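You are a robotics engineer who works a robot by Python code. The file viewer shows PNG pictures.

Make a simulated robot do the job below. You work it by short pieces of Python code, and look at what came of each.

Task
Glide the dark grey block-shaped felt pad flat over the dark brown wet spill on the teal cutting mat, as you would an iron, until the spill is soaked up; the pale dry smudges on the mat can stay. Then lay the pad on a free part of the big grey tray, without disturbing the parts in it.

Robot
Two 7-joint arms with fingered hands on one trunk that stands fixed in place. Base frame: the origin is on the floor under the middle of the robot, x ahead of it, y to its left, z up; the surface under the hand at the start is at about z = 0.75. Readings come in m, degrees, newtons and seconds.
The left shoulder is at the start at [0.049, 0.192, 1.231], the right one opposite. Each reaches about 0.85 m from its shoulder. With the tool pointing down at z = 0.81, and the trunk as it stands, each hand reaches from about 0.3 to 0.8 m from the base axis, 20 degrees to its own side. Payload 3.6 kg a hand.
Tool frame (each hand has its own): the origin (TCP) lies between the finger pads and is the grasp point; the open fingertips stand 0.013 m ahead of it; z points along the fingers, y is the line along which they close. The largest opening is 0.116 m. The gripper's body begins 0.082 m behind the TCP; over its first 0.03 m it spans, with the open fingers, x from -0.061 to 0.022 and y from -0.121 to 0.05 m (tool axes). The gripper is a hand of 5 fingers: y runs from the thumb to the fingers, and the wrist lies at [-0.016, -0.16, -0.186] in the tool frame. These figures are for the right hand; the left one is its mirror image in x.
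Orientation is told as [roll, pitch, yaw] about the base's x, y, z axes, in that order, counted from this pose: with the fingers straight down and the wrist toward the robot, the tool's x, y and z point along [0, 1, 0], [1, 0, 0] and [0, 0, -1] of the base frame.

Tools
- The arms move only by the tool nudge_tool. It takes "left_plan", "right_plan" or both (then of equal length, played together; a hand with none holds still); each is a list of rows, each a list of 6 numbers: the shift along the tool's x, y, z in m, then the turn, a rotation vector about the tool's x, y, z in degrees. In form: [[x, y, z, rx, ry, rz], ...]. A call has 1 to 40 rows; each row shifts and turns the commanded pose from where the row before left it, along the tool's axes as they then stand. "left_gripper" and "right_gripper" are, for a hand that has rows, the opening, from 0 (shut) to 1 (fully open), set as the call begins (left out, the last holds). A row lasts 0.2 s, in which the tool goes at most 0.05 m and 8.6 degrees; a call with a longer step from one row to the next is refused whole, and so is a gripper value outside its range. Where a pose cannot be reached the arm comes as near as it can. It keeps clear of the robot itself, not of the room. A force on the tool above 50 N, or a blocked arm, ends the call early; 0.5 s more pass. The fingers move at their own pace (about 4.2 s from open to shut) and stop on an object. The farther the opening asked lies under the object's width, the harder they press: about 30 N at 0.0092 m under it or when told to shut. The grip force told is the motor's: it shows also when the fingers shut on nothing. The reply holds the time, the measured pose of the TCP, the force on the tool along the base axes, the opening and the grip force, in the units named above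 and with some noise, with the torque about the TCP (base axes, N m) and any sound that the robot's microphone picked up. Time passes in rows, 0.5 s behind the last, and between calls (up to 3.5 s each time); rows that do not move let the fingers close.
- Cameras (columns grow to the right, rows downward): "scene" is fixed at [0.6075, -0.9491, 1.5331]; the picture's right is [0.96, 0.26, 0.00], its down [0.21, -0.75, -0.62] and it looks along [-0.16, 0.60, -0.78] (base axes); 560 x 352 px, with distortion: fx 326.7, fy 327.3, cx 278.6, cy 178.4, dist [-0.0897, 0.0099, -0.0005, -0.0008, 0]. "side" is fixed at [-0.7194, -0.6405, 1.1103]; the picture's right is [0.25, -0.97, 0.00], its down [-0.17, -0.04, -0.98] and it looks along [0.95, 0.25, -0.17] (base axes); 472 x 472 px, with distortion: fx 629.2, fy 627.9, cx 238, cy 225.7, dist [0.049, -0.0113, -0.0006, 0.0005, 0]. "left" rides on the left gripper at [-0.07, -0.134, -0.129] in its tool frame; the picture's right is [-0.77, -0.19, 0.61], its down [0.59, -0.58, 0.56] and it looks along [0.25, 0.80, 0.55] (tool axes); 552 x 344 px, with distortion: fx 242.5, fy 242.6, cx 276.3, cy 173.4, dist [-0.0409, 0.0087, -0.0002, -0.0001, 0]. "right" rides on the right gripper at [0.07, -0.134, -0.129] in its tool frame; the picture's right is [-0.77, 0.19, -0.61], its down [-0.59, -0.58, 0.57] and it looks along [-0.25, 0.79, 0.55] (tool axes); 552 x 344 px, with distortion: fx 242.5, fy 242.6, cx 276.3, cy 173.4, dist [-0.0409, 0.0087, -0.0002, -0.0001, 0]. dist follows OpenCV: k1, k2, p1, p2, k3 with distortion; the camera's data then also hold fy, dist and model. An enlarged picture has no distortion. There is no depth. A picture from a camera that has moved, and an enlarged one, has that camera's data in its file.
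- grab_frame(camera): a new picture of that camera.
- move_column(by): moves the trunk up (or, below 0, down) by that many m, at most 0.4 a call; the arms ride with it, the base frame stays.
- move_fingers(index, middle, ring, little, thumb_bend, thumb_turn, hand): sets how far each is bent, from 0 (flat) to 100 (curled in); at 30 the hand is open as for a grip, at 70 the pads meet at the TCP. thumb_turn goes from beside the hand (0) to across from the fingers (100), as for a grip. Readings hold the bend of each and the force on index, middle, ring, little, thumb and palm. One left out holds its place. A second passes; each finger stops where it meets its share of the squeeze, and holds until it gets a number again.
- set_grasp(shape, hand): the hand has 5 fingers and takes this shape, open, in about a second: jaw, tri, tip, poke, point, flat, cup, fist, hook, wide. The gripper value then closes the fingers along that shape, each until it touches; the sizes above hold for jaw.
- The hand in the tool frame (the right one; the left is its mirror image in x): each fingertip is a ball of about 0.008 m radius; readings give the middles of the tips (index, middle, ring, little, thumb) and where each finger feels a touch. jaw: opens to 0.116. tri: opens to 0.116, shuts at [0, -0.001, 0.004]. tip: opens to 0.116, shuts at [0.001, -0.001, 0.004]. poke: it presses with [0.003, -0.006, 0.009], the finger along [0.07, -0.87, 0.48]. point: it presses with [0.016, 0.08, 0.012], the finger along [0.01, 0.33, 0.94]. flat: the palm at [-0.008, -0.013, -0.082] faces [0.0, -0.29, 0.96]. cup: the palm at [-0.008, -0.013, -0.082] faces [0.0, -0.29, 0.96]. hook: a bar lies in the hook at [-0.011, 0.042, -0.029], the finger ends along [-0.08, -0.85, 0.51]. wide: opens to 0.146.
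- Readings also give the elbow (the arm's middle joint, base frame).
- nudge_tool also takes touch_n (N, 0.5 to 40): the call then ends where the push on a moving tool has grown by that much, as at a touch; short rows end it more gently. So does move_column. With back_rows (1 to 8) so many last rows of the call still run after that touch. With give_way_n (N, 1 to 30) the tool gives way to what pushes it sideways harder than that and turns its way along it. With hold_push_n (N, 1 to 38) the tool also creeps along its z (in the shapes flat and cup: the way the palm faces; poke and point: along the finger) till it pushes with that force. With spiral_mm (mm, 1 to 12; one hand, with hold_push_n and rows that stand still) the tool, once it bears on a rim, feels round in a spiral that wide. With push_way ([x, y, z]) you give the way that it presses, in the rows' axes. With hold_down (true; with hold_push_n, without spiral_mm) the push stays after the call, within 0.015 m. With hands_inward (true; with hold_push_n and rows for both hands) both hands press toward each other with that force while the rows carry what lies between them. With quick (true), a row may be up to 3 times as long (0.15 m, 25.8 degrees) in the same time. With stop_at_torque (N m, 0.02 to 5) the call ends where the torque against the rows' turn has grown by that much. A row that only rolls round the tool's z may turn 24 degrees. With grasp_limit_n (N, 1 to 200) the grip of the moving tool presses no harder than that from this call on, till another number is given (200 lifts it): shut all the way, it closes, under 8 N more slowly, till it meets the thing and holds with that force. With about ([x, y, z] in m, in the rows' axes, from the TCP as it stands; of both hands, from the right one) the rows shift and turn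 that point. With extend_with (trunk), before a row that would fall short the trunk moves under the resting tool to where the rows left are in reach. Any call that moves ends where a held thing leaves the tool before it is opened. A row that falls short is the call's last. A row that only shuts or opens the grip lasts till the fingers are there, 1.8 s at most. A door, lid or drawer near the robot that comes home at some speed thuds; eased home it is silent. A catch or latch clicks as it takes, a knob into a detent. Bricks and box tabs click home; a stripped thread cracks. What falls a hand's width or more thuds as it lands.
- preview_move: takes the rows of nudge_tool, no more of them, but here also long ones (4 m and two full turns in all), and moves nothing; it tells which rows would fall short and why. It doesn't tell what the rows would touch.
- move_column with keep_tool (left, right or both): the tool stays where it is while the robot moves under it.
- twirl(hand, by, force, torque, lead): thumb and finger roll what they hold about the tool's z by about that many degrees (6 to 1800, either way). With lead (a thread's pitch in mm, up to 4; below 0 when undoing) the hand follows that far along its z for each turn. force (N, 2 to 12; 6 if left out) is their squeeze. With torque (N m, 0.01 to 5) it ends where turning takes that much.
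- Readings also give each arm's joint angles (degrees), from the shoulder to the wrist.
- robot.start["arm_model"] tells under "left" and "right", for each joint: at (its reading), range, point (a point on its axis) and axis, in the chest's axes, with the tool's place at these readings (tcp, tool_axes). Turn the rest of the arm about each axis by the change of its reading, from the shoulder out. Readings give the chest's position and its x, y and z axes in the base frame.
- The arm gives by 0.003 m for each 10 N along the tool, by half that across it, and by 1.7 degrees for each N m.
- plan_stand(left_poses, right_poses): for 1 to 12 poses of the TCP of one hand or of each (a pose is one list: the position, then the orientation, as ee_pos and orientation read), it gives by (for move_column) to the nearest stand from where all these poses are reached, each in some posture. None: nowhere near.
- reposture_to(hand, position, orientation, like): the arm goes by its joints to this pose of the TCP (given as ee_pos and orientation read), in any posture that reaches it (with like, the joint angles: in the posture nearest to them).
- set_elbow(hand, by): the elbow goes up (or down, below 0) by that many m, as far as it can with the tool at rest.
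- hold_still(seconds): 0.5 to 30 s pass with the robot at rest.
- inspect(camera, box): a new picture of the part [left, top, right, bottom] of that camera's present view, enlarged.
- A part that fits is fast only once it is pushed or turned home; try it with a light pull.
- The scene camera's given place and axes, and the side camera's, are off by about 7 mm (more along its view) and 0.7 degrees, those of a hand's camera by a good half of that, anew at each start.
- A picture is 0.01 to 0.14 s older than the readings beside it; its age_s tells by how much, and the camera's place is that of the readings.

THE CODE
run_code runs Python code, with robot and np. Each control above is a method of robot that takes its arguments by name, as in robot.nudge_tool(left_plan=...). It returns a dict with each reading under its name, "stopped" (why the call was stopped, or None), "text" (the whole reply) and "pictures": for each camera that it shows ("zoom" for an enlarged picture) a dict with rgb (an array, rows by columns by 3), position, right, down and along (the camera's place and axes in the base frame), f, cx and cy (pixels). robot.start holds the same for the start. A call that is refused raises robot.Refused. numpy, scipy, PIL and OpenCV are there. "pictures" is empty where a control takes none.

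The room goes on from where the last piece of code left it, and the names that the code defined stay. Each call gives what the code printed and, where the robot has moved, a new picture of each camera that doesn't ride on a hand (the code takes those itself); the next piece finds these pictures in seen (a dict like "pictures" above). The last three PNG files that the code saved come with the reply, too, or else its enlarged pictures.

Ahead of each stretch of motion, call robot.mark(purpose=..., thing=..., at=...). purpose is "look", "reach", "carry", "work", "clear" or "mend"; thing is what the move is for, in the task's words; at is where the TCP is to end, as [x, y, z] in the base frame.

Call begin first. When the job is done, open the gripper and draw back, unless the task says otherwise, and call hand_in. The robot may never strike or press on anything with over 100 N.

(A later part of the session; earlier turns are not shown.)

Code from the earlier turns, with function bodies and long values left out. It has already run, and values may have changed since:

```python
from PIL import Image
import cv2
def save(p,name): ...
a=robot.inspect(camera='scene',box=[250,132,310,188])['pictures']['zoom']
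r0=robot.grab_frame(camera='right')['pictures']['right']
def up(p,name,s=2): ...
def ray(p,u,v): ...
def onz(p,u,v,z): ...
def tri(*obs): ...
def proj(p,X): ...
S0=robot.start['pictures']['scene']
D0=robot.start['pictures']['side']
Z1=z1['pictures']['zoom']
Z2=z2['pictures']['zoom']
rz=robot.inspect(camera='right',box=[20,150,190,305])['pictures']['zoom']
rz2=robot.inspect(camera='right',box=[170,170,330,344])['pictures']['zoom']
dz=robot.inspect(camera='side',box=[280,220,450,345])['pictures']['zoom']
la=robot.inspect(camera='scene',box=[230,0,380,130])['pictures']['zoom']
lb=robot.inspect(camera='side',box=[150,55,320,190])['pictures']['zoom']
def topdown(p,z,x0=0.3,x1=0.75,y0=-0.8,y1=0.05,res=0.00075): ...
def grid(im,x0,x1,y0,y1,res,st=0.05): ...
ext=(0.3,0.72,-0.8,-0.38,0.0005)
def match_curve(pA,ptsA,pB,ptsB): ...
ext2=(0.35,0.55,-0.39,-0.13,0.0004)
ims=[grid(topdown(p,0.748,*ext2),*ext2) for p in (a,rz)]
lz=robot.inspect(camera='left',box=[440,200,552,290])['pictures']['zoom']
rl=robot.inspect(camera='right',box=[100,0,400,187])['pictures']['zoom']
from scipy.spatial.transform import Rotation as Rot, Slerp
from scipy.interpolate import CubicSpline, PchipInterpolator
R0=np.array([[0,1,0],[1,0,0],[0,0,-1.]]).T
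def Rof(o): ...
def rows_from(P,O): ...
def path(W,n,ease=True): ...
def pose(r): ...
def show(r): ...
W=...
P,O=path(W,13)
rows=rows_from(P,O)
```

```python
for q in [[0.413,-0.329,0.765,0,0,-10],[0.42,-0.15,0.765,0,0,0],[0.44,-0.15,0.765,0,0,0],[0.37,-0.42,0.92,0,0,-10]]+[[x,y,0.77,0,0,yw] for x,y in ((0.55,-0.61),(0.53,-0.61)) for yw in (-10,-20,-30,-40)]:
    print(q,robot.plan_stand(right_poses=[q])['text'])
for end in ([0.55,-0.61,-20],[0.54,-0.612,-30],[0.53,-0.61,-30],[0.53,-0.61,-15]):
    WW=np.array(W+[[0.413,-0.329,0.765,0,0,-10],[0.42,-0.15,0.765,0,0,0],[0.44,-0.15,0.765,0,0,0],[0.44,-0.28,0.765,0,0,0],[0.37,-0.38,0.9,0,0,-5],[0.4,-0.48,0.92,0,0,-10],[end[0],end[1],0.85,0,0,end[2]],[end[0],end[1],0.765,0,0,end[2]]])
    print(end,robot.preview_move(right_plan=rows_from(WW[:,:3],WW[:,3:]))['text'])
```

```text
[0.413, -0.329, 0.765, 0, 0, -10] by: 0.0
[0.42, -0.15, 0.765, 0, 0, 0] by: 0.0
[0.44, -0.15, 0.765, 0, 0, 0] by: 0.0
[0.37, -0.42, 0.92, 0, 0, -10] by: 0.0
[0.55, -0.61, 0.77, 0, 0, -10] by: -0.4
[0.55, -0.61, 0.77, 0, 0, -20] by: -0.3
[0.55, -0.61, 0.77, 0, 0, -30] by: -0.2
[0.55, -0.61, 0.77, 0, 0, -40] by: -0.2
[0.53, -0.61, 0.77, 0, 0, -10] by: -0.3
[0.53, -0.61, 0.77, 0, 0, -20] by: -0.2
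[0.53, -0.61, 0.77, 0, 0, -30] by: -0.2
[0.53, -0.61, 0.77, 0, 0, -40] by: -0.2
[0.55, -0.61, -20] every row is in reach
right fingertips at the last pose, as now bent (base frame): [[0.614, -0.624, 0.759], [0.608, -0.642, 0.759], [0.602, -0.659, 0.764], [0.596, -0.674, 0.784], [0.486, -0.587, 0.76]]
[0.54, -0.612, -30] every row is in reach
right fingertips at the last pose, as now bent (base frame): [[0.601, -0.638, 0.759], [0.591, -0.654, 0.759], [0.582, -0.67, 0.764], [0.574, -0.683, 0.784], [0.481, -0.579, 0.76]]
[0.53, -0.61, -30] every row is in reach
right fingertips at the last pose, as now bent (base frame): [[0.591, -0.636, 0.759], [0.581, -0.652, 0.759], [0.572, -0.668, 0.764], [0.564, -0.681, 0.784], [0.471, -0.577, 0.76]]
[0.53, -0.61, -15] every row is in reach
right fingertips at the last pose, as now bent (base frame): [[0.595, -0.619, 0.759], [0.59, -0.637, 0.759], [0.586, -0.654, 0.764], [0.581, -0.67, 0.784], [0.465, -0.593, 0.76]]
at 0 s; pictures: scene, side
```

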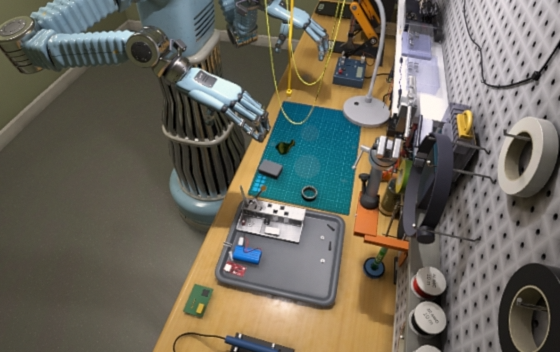

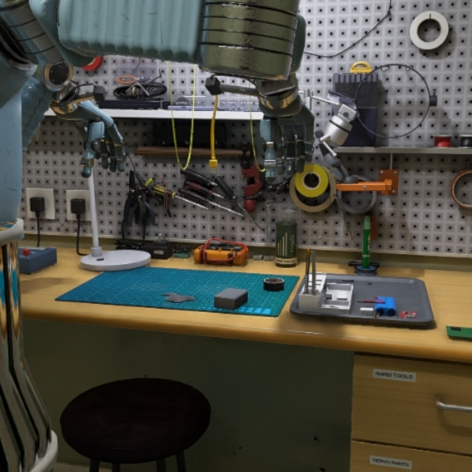

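```python
robot.mark(purpose='reach',thing='dark grey felt pad',at=[0.413,-0.329,0.766])
r=robot.set_grasp(shape='tri',hand='right'); print(r['right_fingertips'],r['right_bend'])
r=robot.nudge_tool(right_plan=rows,right_gripper=0.82); show(r)
cmd=np.array(W[-1],float)
h1=robot.grab_frame(camera='right')['pictures']['right']; up(h1,'a.png')
s1=robot.inspect(camera='scene',box=[235,120,315,190])['pictures']['zoom']
d1=robot.inspect(camera='side',box=[185,240,275,320])['pictures']['zoom']
def tips(r): return np.array(r['right_ee_pos'])+np.array(r['right_fingertips'])@Rof(r['right_orientation']).T
def overlay(p,X,name,s=2):
    im=cv2.resize(np.asarray(p['rgb']).astype(np.uint8),None,fx=s,fy=s,interpolation=cv2.INTER_CUBIC)
    for x,(u,v) in zip(np.atleast_2d(X),proj(p,X)):
        rad=0.008*p['f']/((x-p['position'])@p['along'])*s
        cv2.circle(im,(int(u*s),int(v*s)),int(rad),(255,0,0),1);cv2.circle(im,(int(u*s),int(v*s)),2,(255,0,0),-1)
    Image.fromarray(im).save(name)
overlay(h1,tips(r),'a.png');overlay(s1,tips(r),'b.png');overlay(d1,tips(r),'c.png')
```

```text
[[0.0089, 0.066, 0.0044], [-0.01, 0.0667, 0.0048], [-0.0257, -0.0261, -0.0463], [-0.0366, -0.0287, -0.0517], [0.0006, -0.0675, 0.0043]] [30.0, 30.0, 92.0, 92.0, 36.0, 98.0]
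stopped None t 4.2
  right_ee_pos [0.4153, -0.3268, 0.8051]
  right_orientation [0.2, 0.2, -9.9]
  right_ft_force [0.5, 0.2, 0.8]
  right_torque [-0.03, 0.03, -0.01]
  right_opening 0.0947
  right_grasp_force 0.0
  right_shape tri
  right_bend [37.0, 37.0, 95.0, 96.0, 38.0, 99.0]
  right_finger forces [0.0, 0.0, 0.1, 0.0, 0.0, 0.0]
  right_fingertips [[0.0089, 0.0556, 0.0048], [-0.0104, 0.0548, 0.0035], [-0.0252, -0.0275, -0.0512], [-0.0372, -0.0297, -0.0599], [-0.0003, -0.0558, 0.0044]]
  right_joint angles [-14.5, 40.2, -4.4, 121.0, 11.0, -52.9, 36.4]
  right_elbow [-0.0247, -0.3922, 0.9964]
  | right joints allow a turn about the tool's z of: [200.0, -30.0]
  | trunk travel left (down, up): [-0.423, 0.34]
  | chest position: [0.0208, -0.0003, 1.23]
  | chest axes: [[0.9979, 0.0, -0.0654], [0.0, 1.0, 0.0003], [0.0654, -0.0003, 0.9979]]
at 4 s; pictures: scene, side, a.png, b.png, c.png
```

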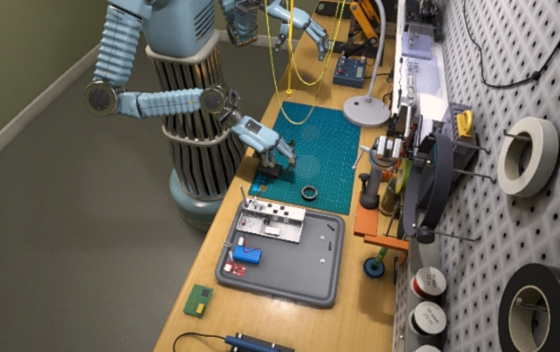

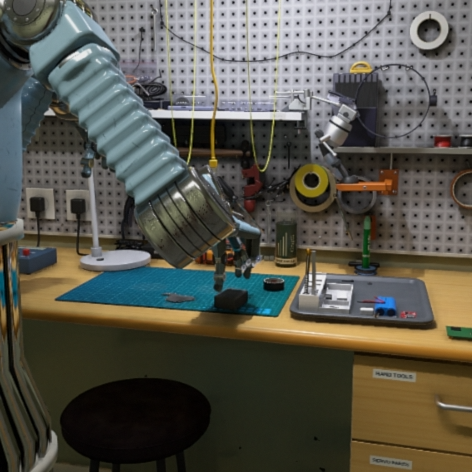

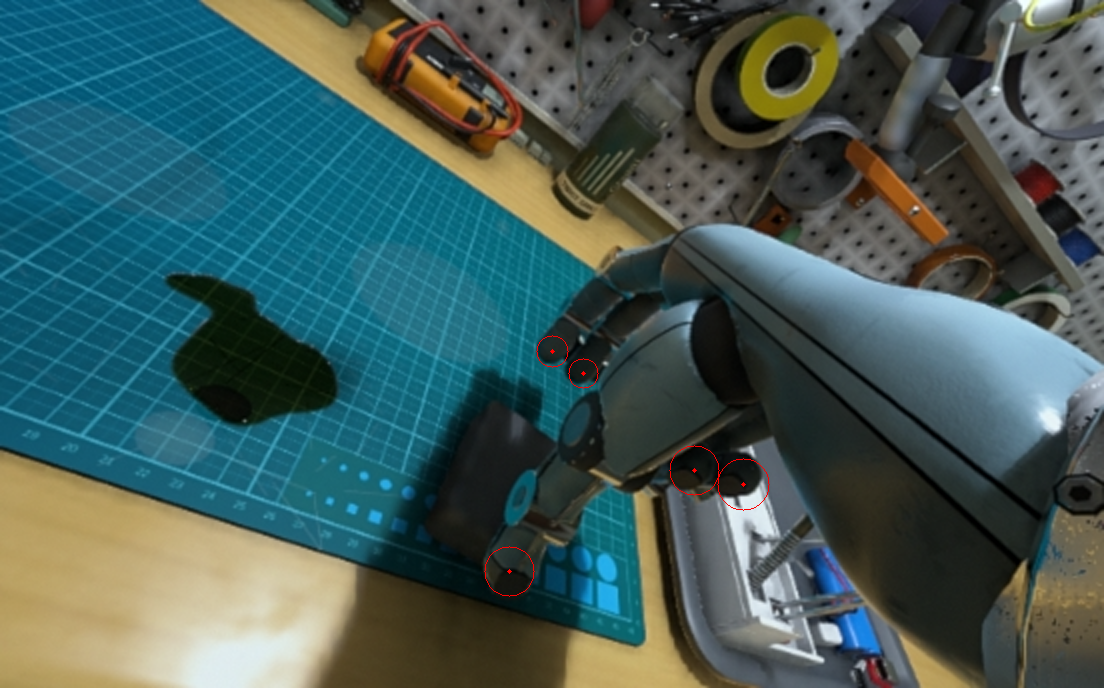

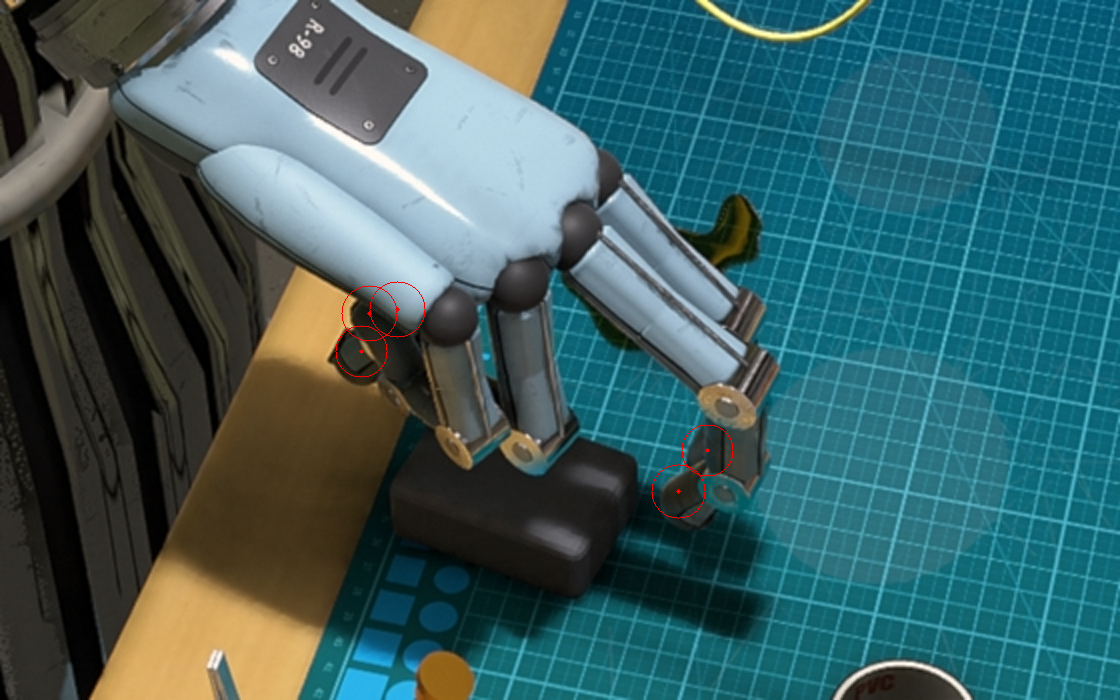

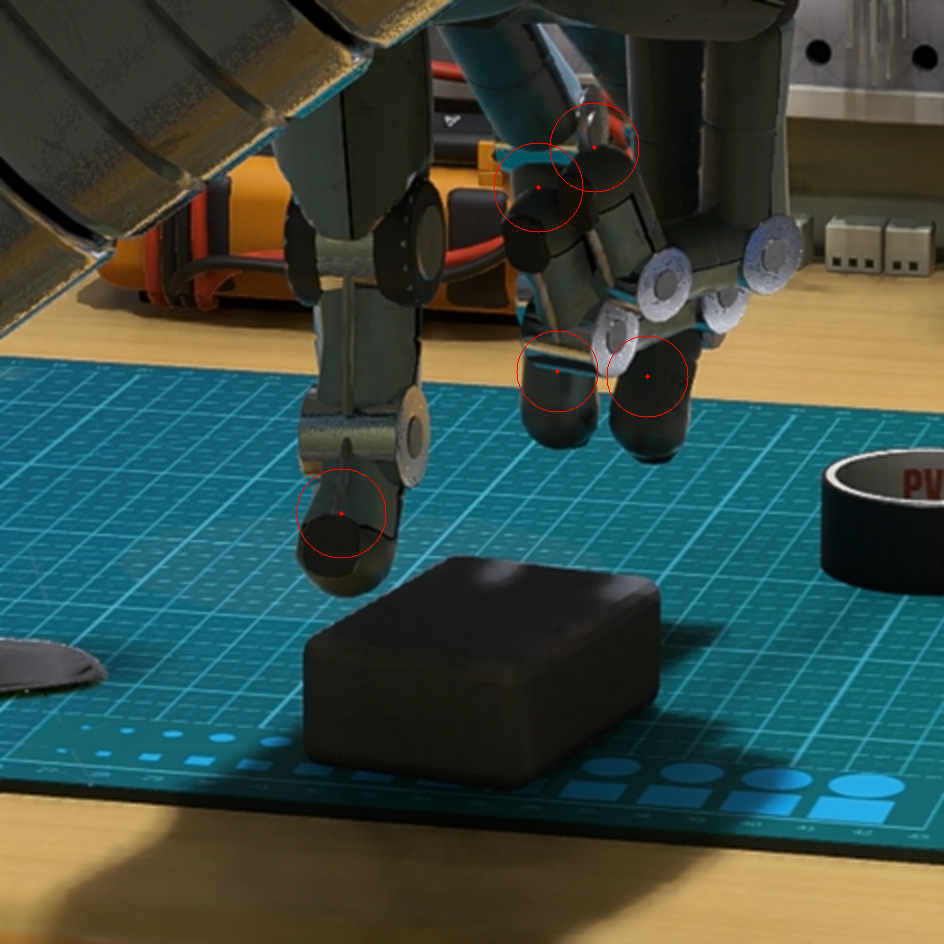

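```python
r1=r
hz=robot.inspect(camera='right',box=[130,180,330,325])['pictures']['zoom']
def bright(p,g=0.6): return {**p,'rgb':(255*(np.asarray(p['rgb'])/255.)**g)}
up(bright(hz),'a.png')
# mat height from the two hand-camera views: compare the top-down pictures
hs=robot.inspect(camera='right',box=[20,90,240,280])['pictures']['zoom']
e3=(0.37,0.50,-0.29,-0.18,0.00025)
for z in (0.746,0.749,0.752,0.755,0.758):
    A=cv2.cvtColor(topdown(rz,z,*e3),cv2.COLOR_RGB2GRAY).astype(np.float32);B=cv2.cvtColor(topdown(hs,z,*e3),cv2.COLOR_RGB2GRAY).astype(np.float32)
    out=[]
    for p in (rz,hs,a):
        T=topdown(p,z,0.38,0.48,-0.27,-0.15,0.00025).astype(int); m=(T[...,2]<45)&(T.sum(2)>5)
        n,lab,st,ce=cv2.connectedComponentsWithStats(m.astype(np.uint8)); i=1+np.argmax(st[1:,4])
        out.append((round(0.48-ce[i,1]*0.00025,4),round(-0.15-ce[i,0]*0.00025,4),round(st[i,4]*0.25**2)))
    print(z,out)
```

```text
0.746 [(np.float64(0.4324), np.float64(-0.2144), 2652), (np.float64(0.4335), np.float64(-0.2136), 2789), (np.float64(0.4261), np.float64(-0.21), 2658)]
0.749 [(np.float64(0.4309), np.float64(-0.2155), 2613), (np.float64(0.4313), np.float64(-0.2139), 2700), (np.float64(0.4268), np.float64(-0.2128), 2637)]
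0.752 [(np.float64(0.4293), np.float64(-0.2166), 2573), (np.float64(0.4291), np.float64(-0.2143), 2615), (np.float64(0.4275), np.float64(-0.2156), 2617)]
0.755 [(np.float64(0.4278), np.float64(-0.2177), 2535), (np.float64(0.427), np.float64(-0.2146), 2531), (np.float64(0.4282), np.float64(-0.2184), 2598)]
0.758 [(np.float64(0.4263), np.float64(-0.2188), 2496), (np.float64(0.4248), np.float64(-0.215), 2446), (np.float64(0.4289), np.float64(-0.2212), 2578)]
at 4 s; pictures: a.png
```

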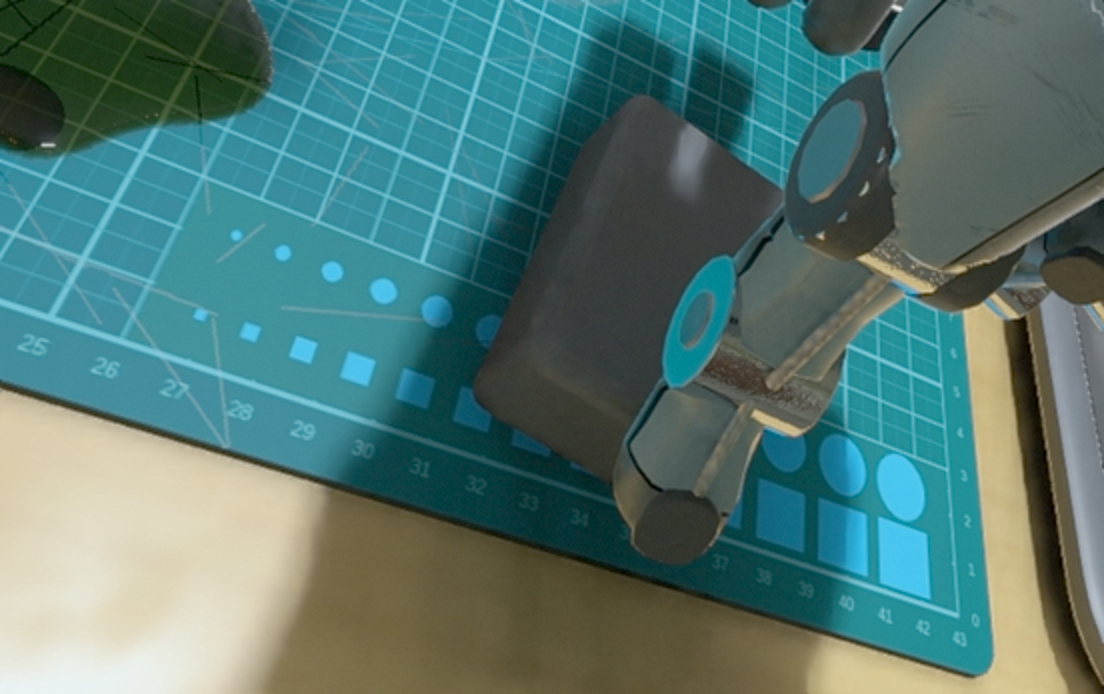

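```python
print('sq',tri((hz,903/2,557/2),(rz,740/2,563/2)),'dot',tri((hz,237/2,235/2),(rz,346/2,307/2)),tri((hz,237/2,235/2),(rz,346/2,307/2),(a,466/2,283/2)))
print('FL',tri((hz,642/2,93/2),(rz,631/2,262/2),(a,597/2,421/2)),'NL',tri((hz,512/2,347/2),(rz,466/2,386/2),(a,365/2,341/2)))
print('NL bottom',onz(hz,472/2,403/2,0.753))
for p,pts in ((a,np.array([(365,341),(284,460),(520,548),(597,421)])/2),(rz,np.array([(466,386),(573,482),(725,341),(631,262)])/2)):
    C=np.array([onz(p,*q,0.776) for q in pts]); print(C,C.mean(0))
```

```text
sq (array([ 0.3899, -0.4077,  0.7486]), [0.0001, 0.0001]) dot (array([ 0.402 , -0.2578,  0.7464]), [0.0004, 0.0004]) (array([ 0.3986, -0.2584,  0.7522]), [0.0014, 0.0011, 0.001])
FL (array([ 0.4481, -0.3149,  0.7754]), [0.0009, 0.0008, 0.0005]) NL (array([ 0.3862, -0.303 ,  0.7731]), [0.0025, 0.0022, 0.0017])
NL bottom [ 0.3862 -0.304   0.753 ]
[[ 0.3853 -0.3053  0.776 ]
 [ 0.3776 -0.3476  0.776 ]
 [ 0.4402 -0.359   0.776 ]
 [ 0.4477 -0.3155  0.776 ]] [ 0.4127 -0.3319  0.776 ]
[[ 0.3855 -0.3056  0.776 ]
 [ 0.3762 -0.3479  0.776 ]
 [ 0.4407 -0.358   0.776 ]
 [ 0.4479 -0.3158  0.776 ]] [ 0.4126 -0.3318  0.776 ]
at 4 s; pictures: none, as the robot has not moved
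```

```python
robot.mark(purpose='reach',thing='dark grey felt pad',at=[0.4126,-0.3312,0.7695])
st=list(r['right_ee_pos'])+[0,0,-10]
P,O=path([st,[0.413,-0.3305,0.787,0,0,-10],[0.4126,-0.3312,0.7695,0,0,-10]],5)
r=robot.nudge_tool(right_plan=rows_from(P,O),touch_n=6); show(r)
if r['stopped'] is None:
    r=robot.nudge_tool(right_plan=[[0]*6]*2,right_gripper=0.4,grasp_limit_n=22); show(r)
h2=robot.inspect(camera='right',box=[170,140,370,300])['pictures']['zoom']
s2=robot.inspect(camera='scene',box=[245,140,300,188])['pictures']['zoom']
d2=robot.inspect(camera='side',box=[195,265,270,320])['pictures']['zoom']
up(bright(h2),'a.png');up(bright(s2,0.8),'b.png');up(bright(d2),'c.png')
```

```text
stopped None t 6.1
  right_ee_pos [0.4102, -0.3311, 0.7684]
  right_orientation [0.2, 0.2, -9.9]
  right_ft_force [0.4, 0.2, 0.3]
  right_torque [0.01, 0.01, -0.01]
  right_opening 0.0947
  right_grasp_force 0.1
  right_shape tri
  right_bend [37.0, 37.0, 95.0, 96.0, 38.0, 99.0]
  right_finger forces [0.0, 0.0, 0.1, 0.0, 0.0, 0.0]
  right_fingertips [[0.0089, 0.0556, 0.0048], [-0.0104, 0.0548, 0.0035], [-0.0252, -0.0275, -0.0512], [-0.0372, -0.0297, -0.0599], [-0.0003, -0.0558, 0.0044]]
  right_joint angles [-15.3, 37.6, -6.0, 115.0, 8.4, -46.4, 35.5]
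  right_elbow [-0.0313, -0.3802, 0.9885]
  | right joints allow a turn about the tool's z of: [170.0, -30.0]
  | trunk travel left (down, up): [-0.423, 0.34]
  | chest position: [0.0208, -0.0003, 1.23]
  | chest axes: [[0.9979, 0.0, -0.0654], [0.0, 1.0, 0.0003], [0.0654, -0.0003, 0.9979]]
stopped None t 7.6
  right_ee_pos [0.4103, -0.3315, 0.7687]
  right_orientation [0.2, 0.2, -9.9]
  right_ft_force [0.0, 0.4, 0.6]
  right_mean force [0.07, 0.11, 0.12]
  right_torque [-0.01, 0.01, 0.02]
  right_opening 0.0269
  right_grasp_force 4.5
  right_shape tri
  right_bend [60.0, 60.0, 100.0, 100.0, 60.0, 100.0]
  right_finger forces [0.0, 0.0, 0.1, 0.0, 0.0, 0.0]
  right_fingertips [[0.0089, 0.0235, 0.0055], [-0.0091, 0.0225, 0.0036], [-0.0253, -0.0285, -0.0596], [-0.0365, -0.0276, -0.0688], [-0.0001, -0.0212, 0.0041]]
  right_joint angles [-15.3, 37.7, -6.0, 115.0, 8.4, -46.4, 35.6]
  right_elbow [-0.0313, -0.3802, 0.9885]
  | right joints allow a turn about the tool's z of: [170.0, -30.0]
  | trunk travel left (down, up): [-0.423, 0.34]
  | chest position: [0.0208, -0.0003, 1.23]
  | chest axes: [[0.9979, 0.0, -0.0654], [0.0, 1.0, 0.0003], [0.0654, -0.0003, 0.9979]]
at 8 s; pictures: scene, side, a.png, b.png, c.png
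```

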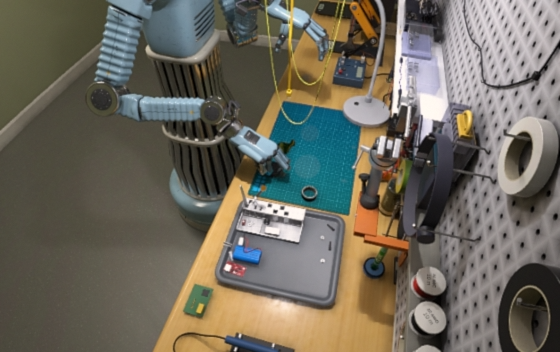

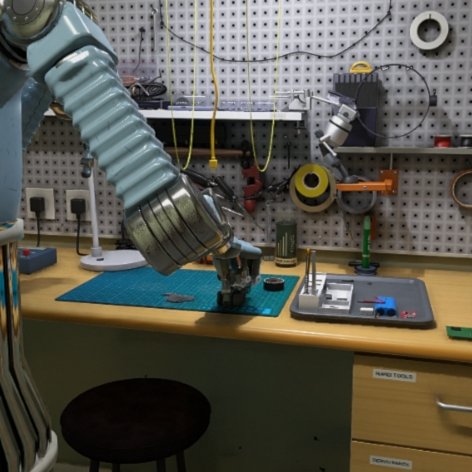

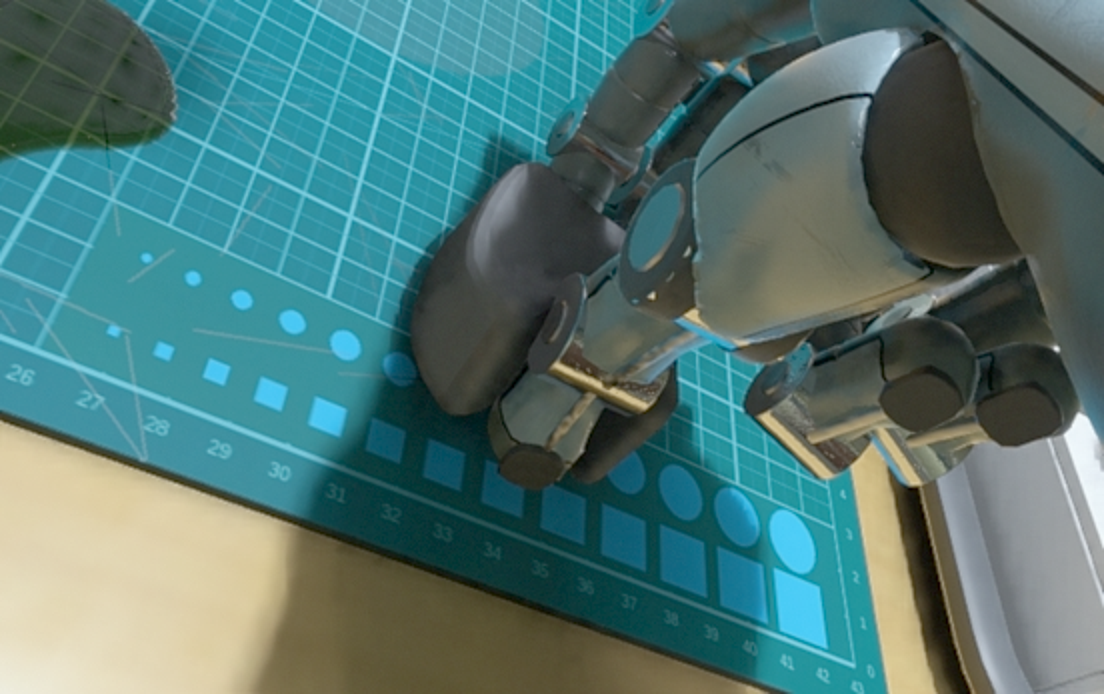

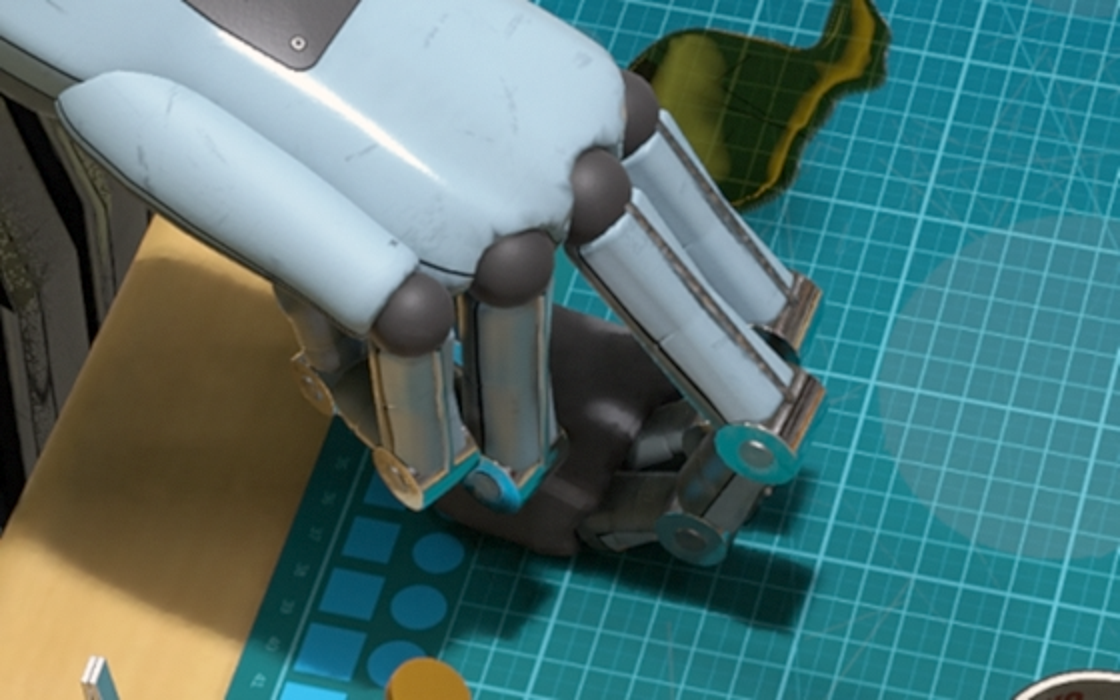

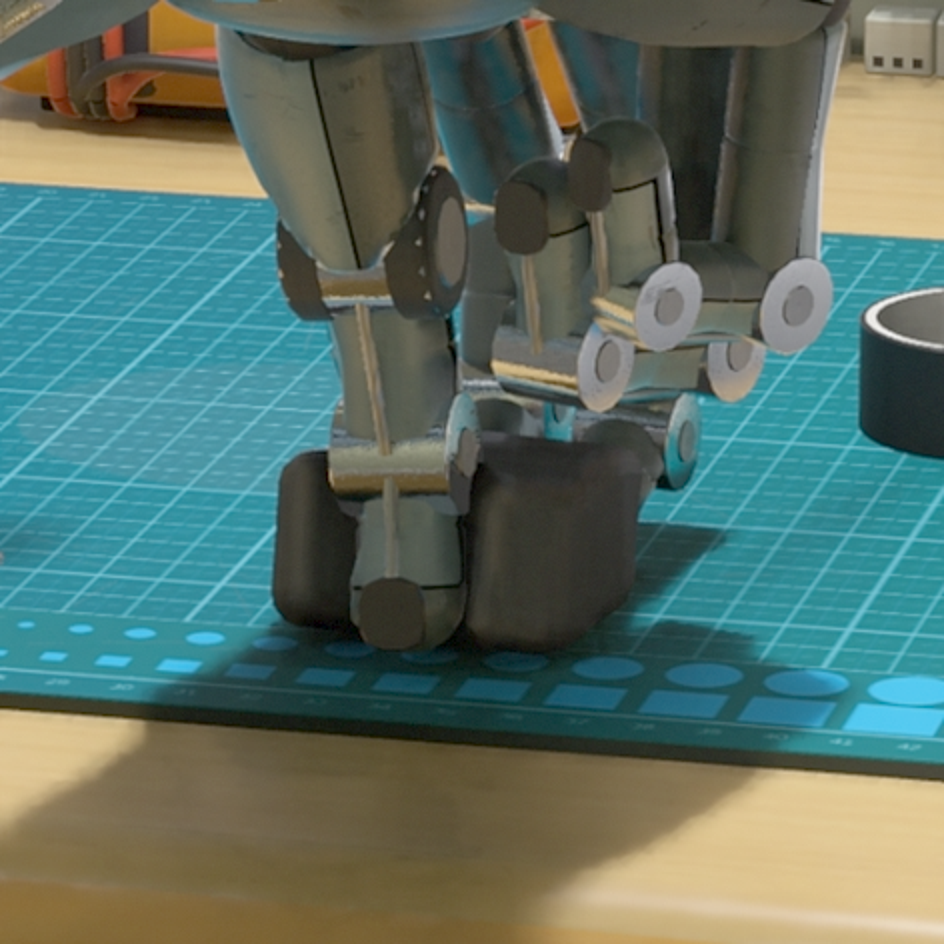

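```python
robot.mark(purpose='mend',thing='dark grey felt pad',at=[0.4103,-0.3315,0.7687])
r=robot.move_fingers(hand='right',index=54,middle=54,thumb_bend=54); show(r)
def looks(r,g=0.6):
    c=np.array(r['right_ee_pos'])
    u,v=proj(S0,c)[0]; s=robot.inspect(camera='scene',box=[int(u-38),int(v-26),int(u+38),int(v+22)])['pictures']['zoom']
    u,v=proj(D0,c)[0]; d=robot.inspect(camera='side',box=[int(u-38),int(v-36),int(u+38),int(v+30)])['pictures']['zoom']
    h=robot.inspect(camera='right',box=[130,120,400,310])['pictures']['zoom']
    up(bright(h,g),'a.png');up(bright(s,0.8),'b.png');up(bright(d,g),'c.png')
    return h,s,d
h3,s3,d3=looks(r)
```

```text
stopped None t 8.7
  right_ee_pos [0.4103, -0.3313, 0.7687]
  right_orientation [0.2, 0.2, -9.9]
  right_ft_force [0.1, 0.2, 0.6]
  right_mean force [-0.03, 0.03, 0.4]
  right_torque [0.02, 0.0, -0.01]
  right_opening 0.0505
  right_grasp_force 0.0
  right_shape fingers
  right_bend [53.0, 53.0, 100.0, 100.0, 53.0, 100.0]
  right_finger forces [0.0, 0.1, 0.1, 0.1, 0.1, 0.0]
  right_fingertips [[0.0083, 0.0315, 0.0052], [-0.0085, 0.032, 0.0041], [-0.0259, -0.026, -0.0622], [-0.0377, -0.0271, -0.0698], [-0.0015, -0.0341, 0.0044]]
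  right_joint angles [-15.3, 37.7, -6.0, 115.0, 8.4, -46.4, 35.6]
  right_elbow [-0.0313, -0.3802, 0.9885]
  | trunk travel left (down, up): [-0.423, 0.34]
  | chest position: [0.0208, -0.0003, 1.23]
  | chest axes: [[0.9979, 0.0001, -0.0654], [-0.0001, 1.0, 0.0003], [0.0654, -0.0003, 0.9979]]
at 9 s; pictures: scene, side, a.png, b.png, c.png
```

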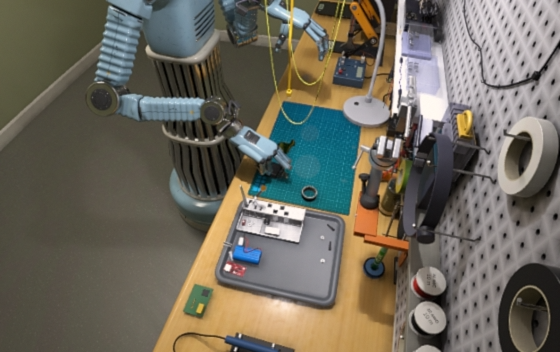

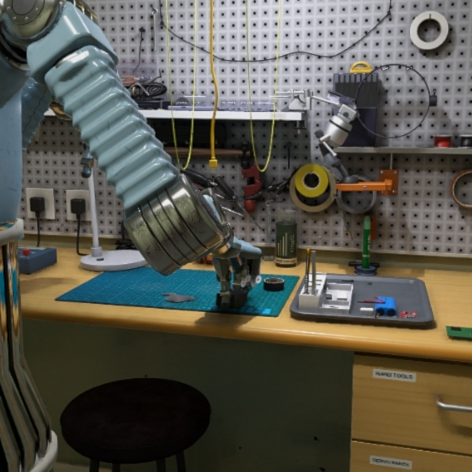

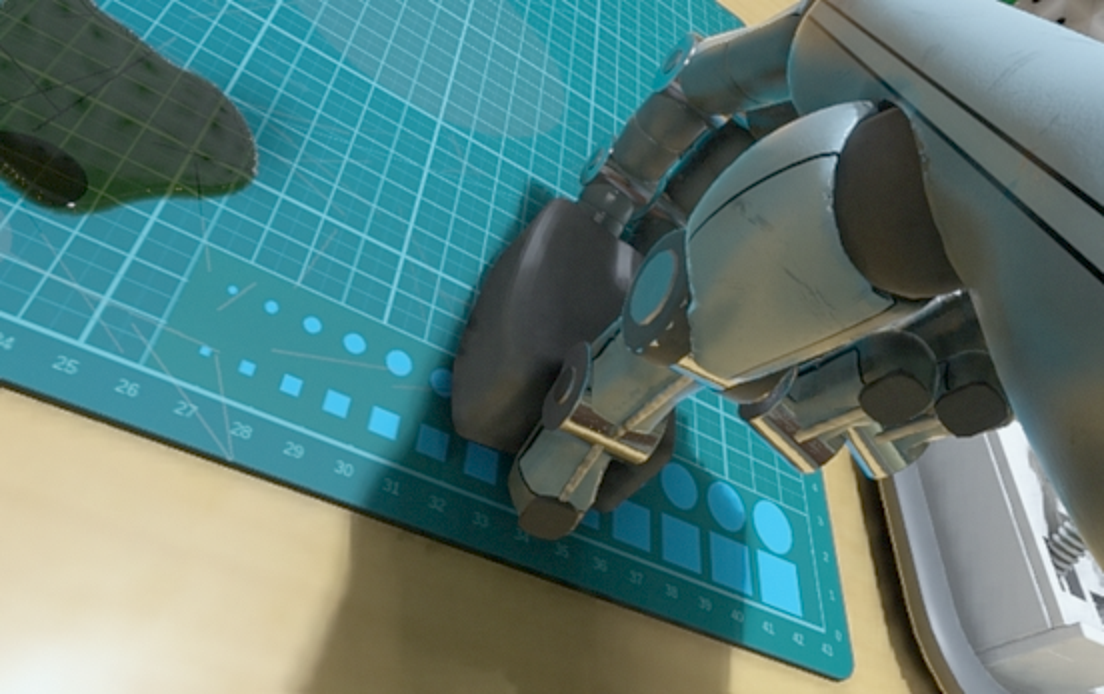

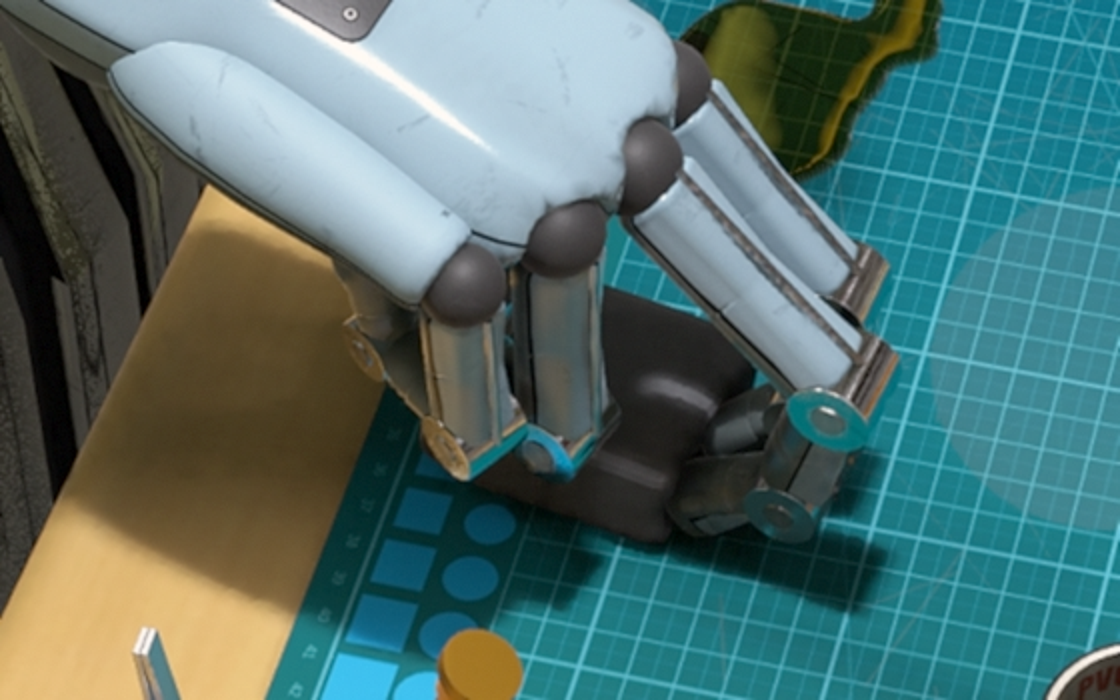

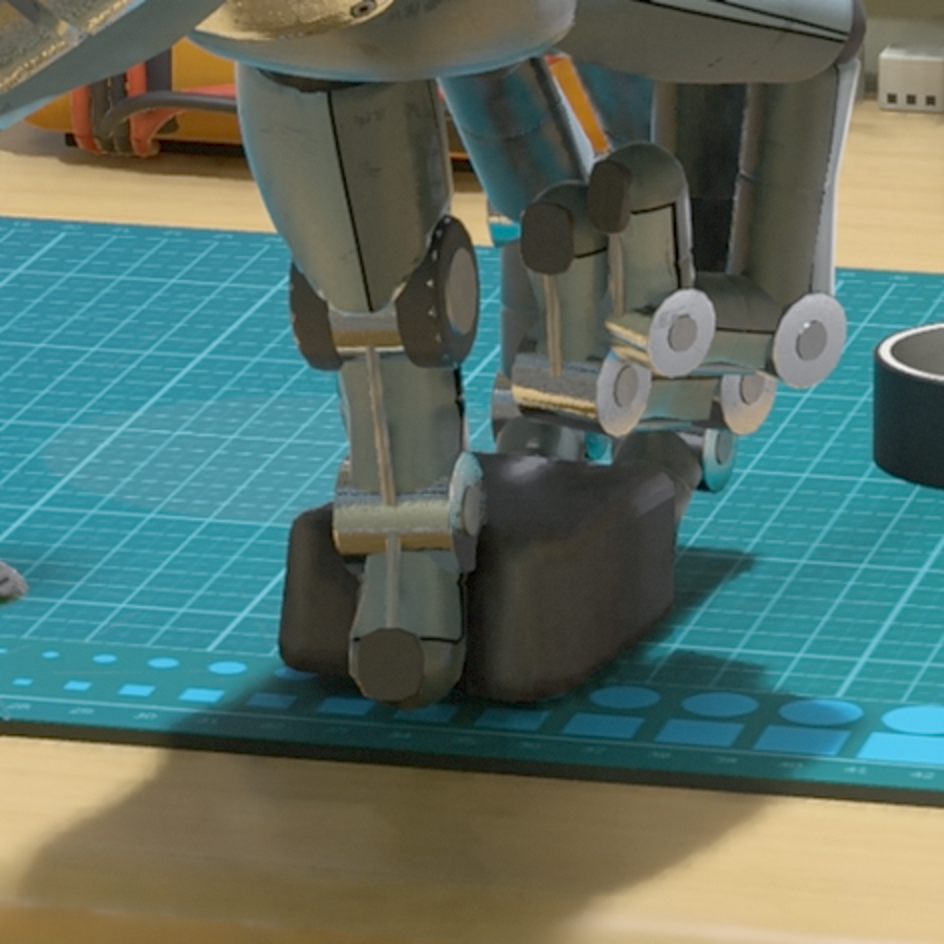

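```python
robot.mark(purpose='work',thing='felt pad over the dark brown wet spill',at=[0.42,-0.282,0.7665])
cur=[0.4103,-0.3314,0.7687,0,0,-10]
nxt=[0.420,-0.282,0.7665,0,0,-6]
P,O=path([cur,[0.415,-0.31,0.7668,0,0,-8],nxt],7)
r=robot.nudge_tool(right_plan=rows_from(P,O)+[[0]*6]*2); show(r); cur=nxt
h4,s4,d4=looks(r)
```

```text
stopped None t 11.0
  right_ee_pos [0.4205, -0.2841, 0.7663]
  right_orientation [0.0, -0.1, -6.3]
  right_ft_force [-1.0, -0.4, 0.6]
  right_mean force [-0.76, -0.09, 1.6]
  right_torque [-0.04, 0.0, 0.01]
  right_opening 0.0521
  right_grasp_force 0.3
  right_shape fingers
  right_bend [53.0, 53.0, 100.0, 100.0, 53.0, 100.0]
  right_finger forces [0.5, 0.0, 0.1, 0.0, 0.1, 0.0]
  right_fingertips [[0.0076, 0.0333, 0.0044], [-0.0085, 0.032, 0.0041], [-0.0259, -0.026, -0.0622], [-0.0377, -0.0271, -0.0698], [-0.0015, -0.0341, 0.0044]]
  right_touch [[0.012, 0.0319, 0.014], None, None, None, None]
  right_joint angles [-12.4, 34.6, -11.0, 116.3, 4.1, -48.7, 35.4]
  right_elbow [-0.0205, -0.364, 0.9736]
  | right joints allow a turn about the tool's z of: [60.0, -30.0]
  | trunk travel left (down, up): [-0.423, 0.34]
  | chest position: [0.0207, -0.0002, 1.23]
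  | chest axes: [[0.9979, 0.0001, -0.0653], [-0.0001, 1.0, 0.0003], [0.0653, -0.0003, 0.9979]]
at 11 s; pictures: scene, side, a.png, b.png, c.png
```

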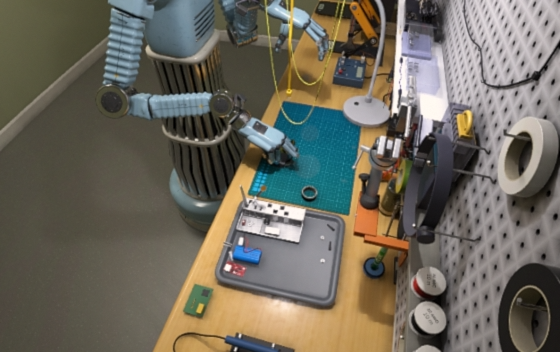

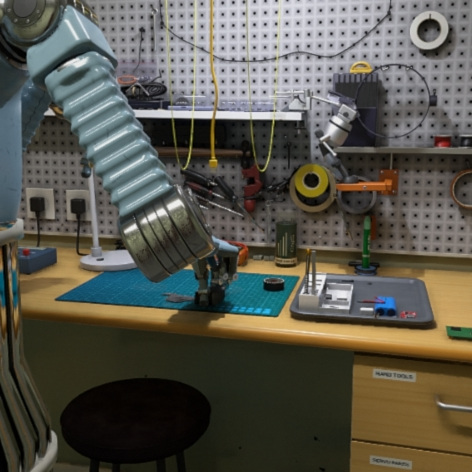

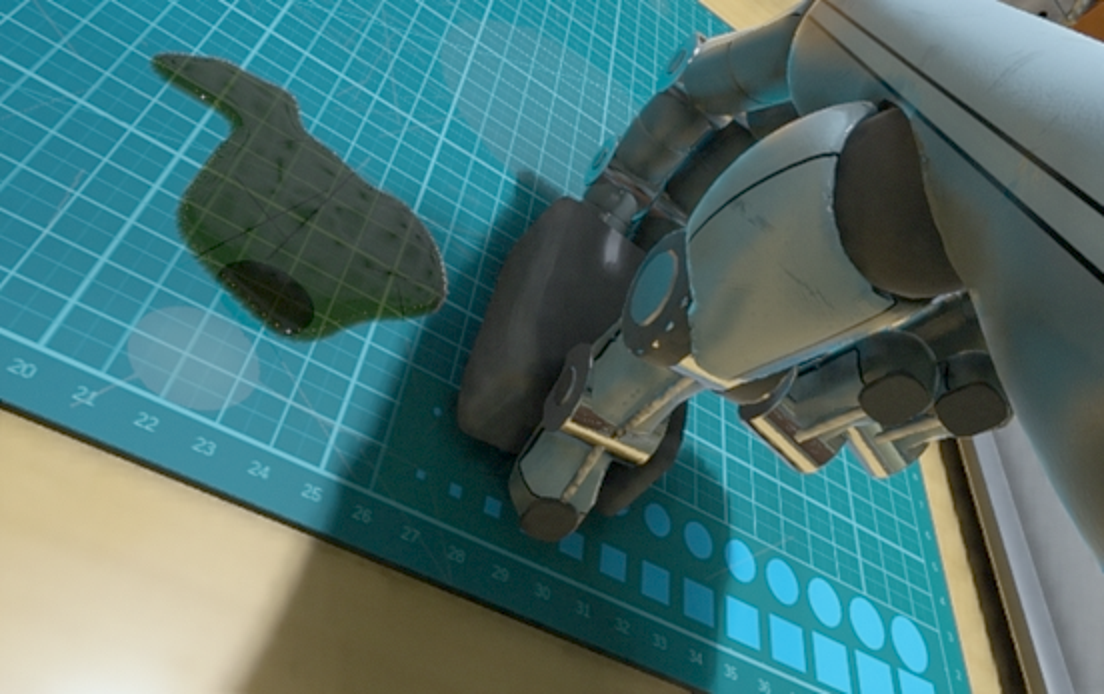

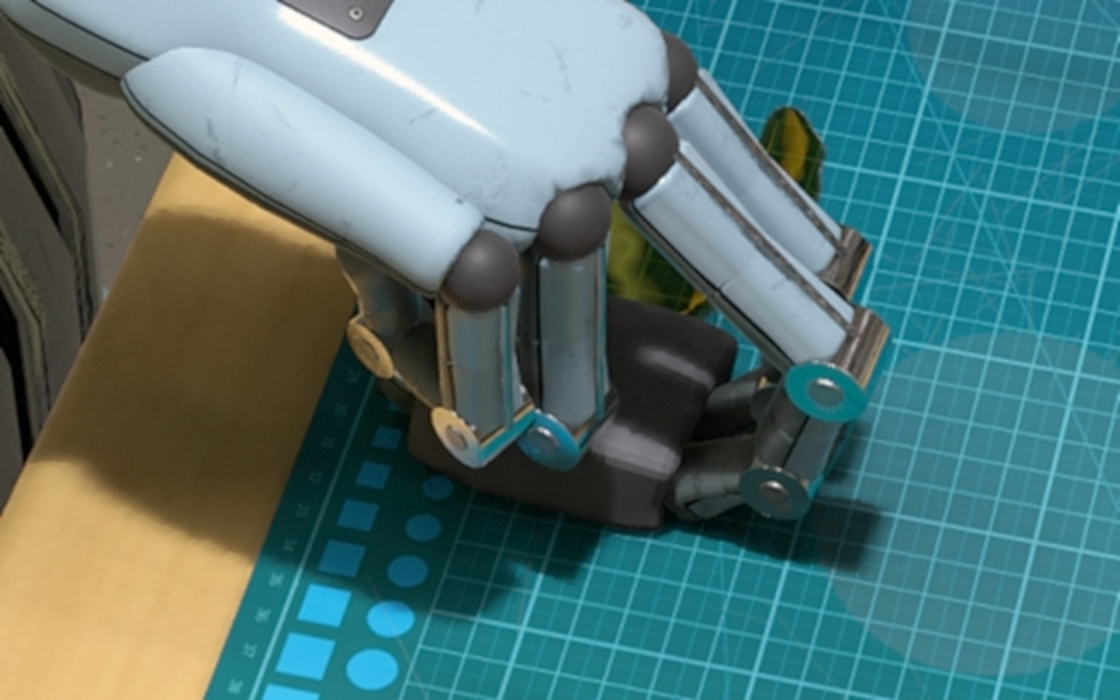

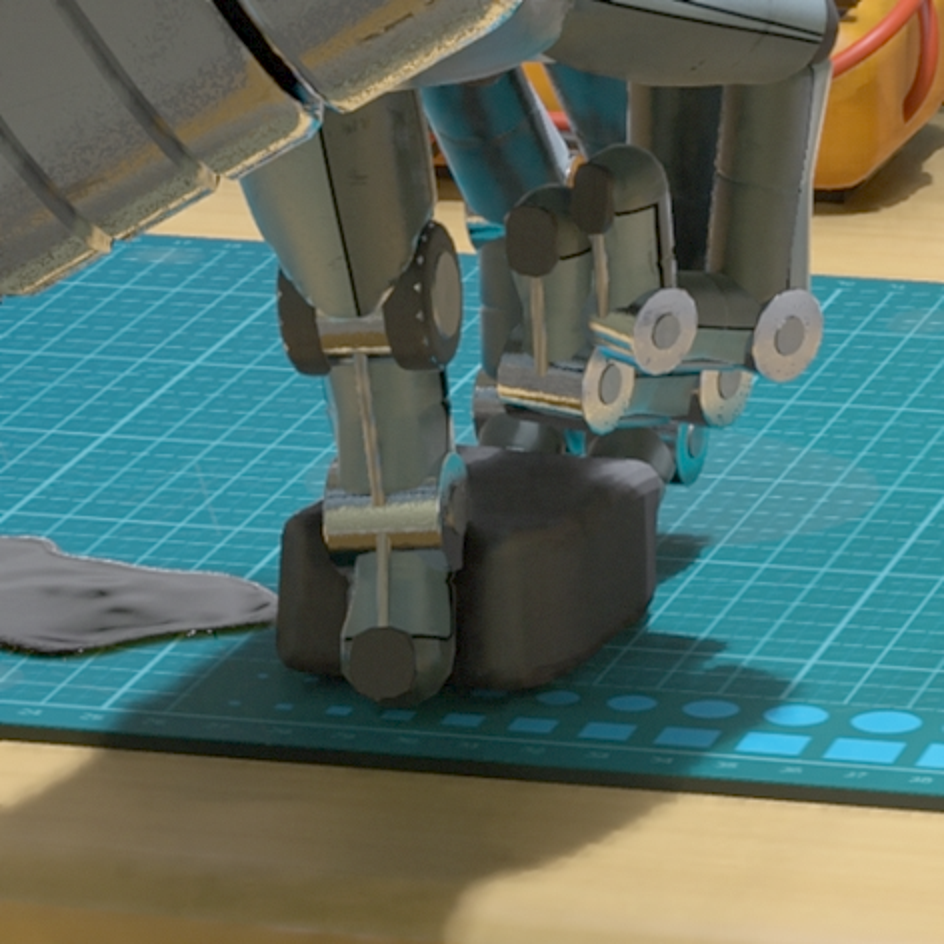

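```python
nxt=[0.434,-0.165,0.7674,0,0,0]
robot.mark(purpose='work',thing='felt pad over the dark brown wet spill',at=nxt[:3])
P,O=path([cur,[0.424,-0.27,0.7674,0,0,-5],[0.426,-0.245,0.7674,0,0,-3],[0.427,-0.205,0.7674,0,0,0],nxt],18)
r=robot.nudge_tool(right_plan=rows_from(P,O)+[[0]*6]*2); show(r); cur=nxt
h5,s5,d5=looks(r)
sp=robot.inspect(camera='scene',box=[258,120,318,170])['pictures']['zoom'];up(bright(sp,0.8),'b.png')
```

```text
stopped None t 15.1
  right_ee_pos [0.4346, -0.1688, 0.7679]
  right_orientation [0.0, 0.0, -0.4]
  right_ft_force [-0.1, 0.3, 0.8]
  right_mean force [-0.02, -0.8, 0.6]
  right_torque [-0.02, 0.0, 0.0]
  right_opening 0.0511
  right_grasp_force 0.1
  right_shape fingers
  right_bend [53.0, 53.0, 100.0, 100.0, 53.0, 100.0]
  right_finger forces [0.0, 0.0, 0.0, 0.0, 0.1, 0.1]
  right_fingertips [[0.0083, 0.0319, 0.0049], [-0.0085, 0.032, 0.0041], [-0.0259, -0.026, -0.0622], [-0.0377, -0.0271, -0.0698], [-0.0015, -0.0341, 0.0044]]
  right_joint angles [-6.2, 23.3, -21.3, 117.4, -6.4, -56.6, 33.1]
  right_elbow [0.0105, -0.304, 0.9407]
  | right joints allow a turn about the tool's z of: [30.0, -40.0]
  | trunk travel left (down, up): [-0.423, 0.34]
  | chest position: [0.0208, -0.0002, 1.23]
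  | chest axes: [[0.9979, 0.0, -0.0654], [0.0, 1.0, 0.0003], [0.0654, -0.0003, 0.9979]]
at 15 s; pictures: scene, side, a.png, c.png, b.png
```

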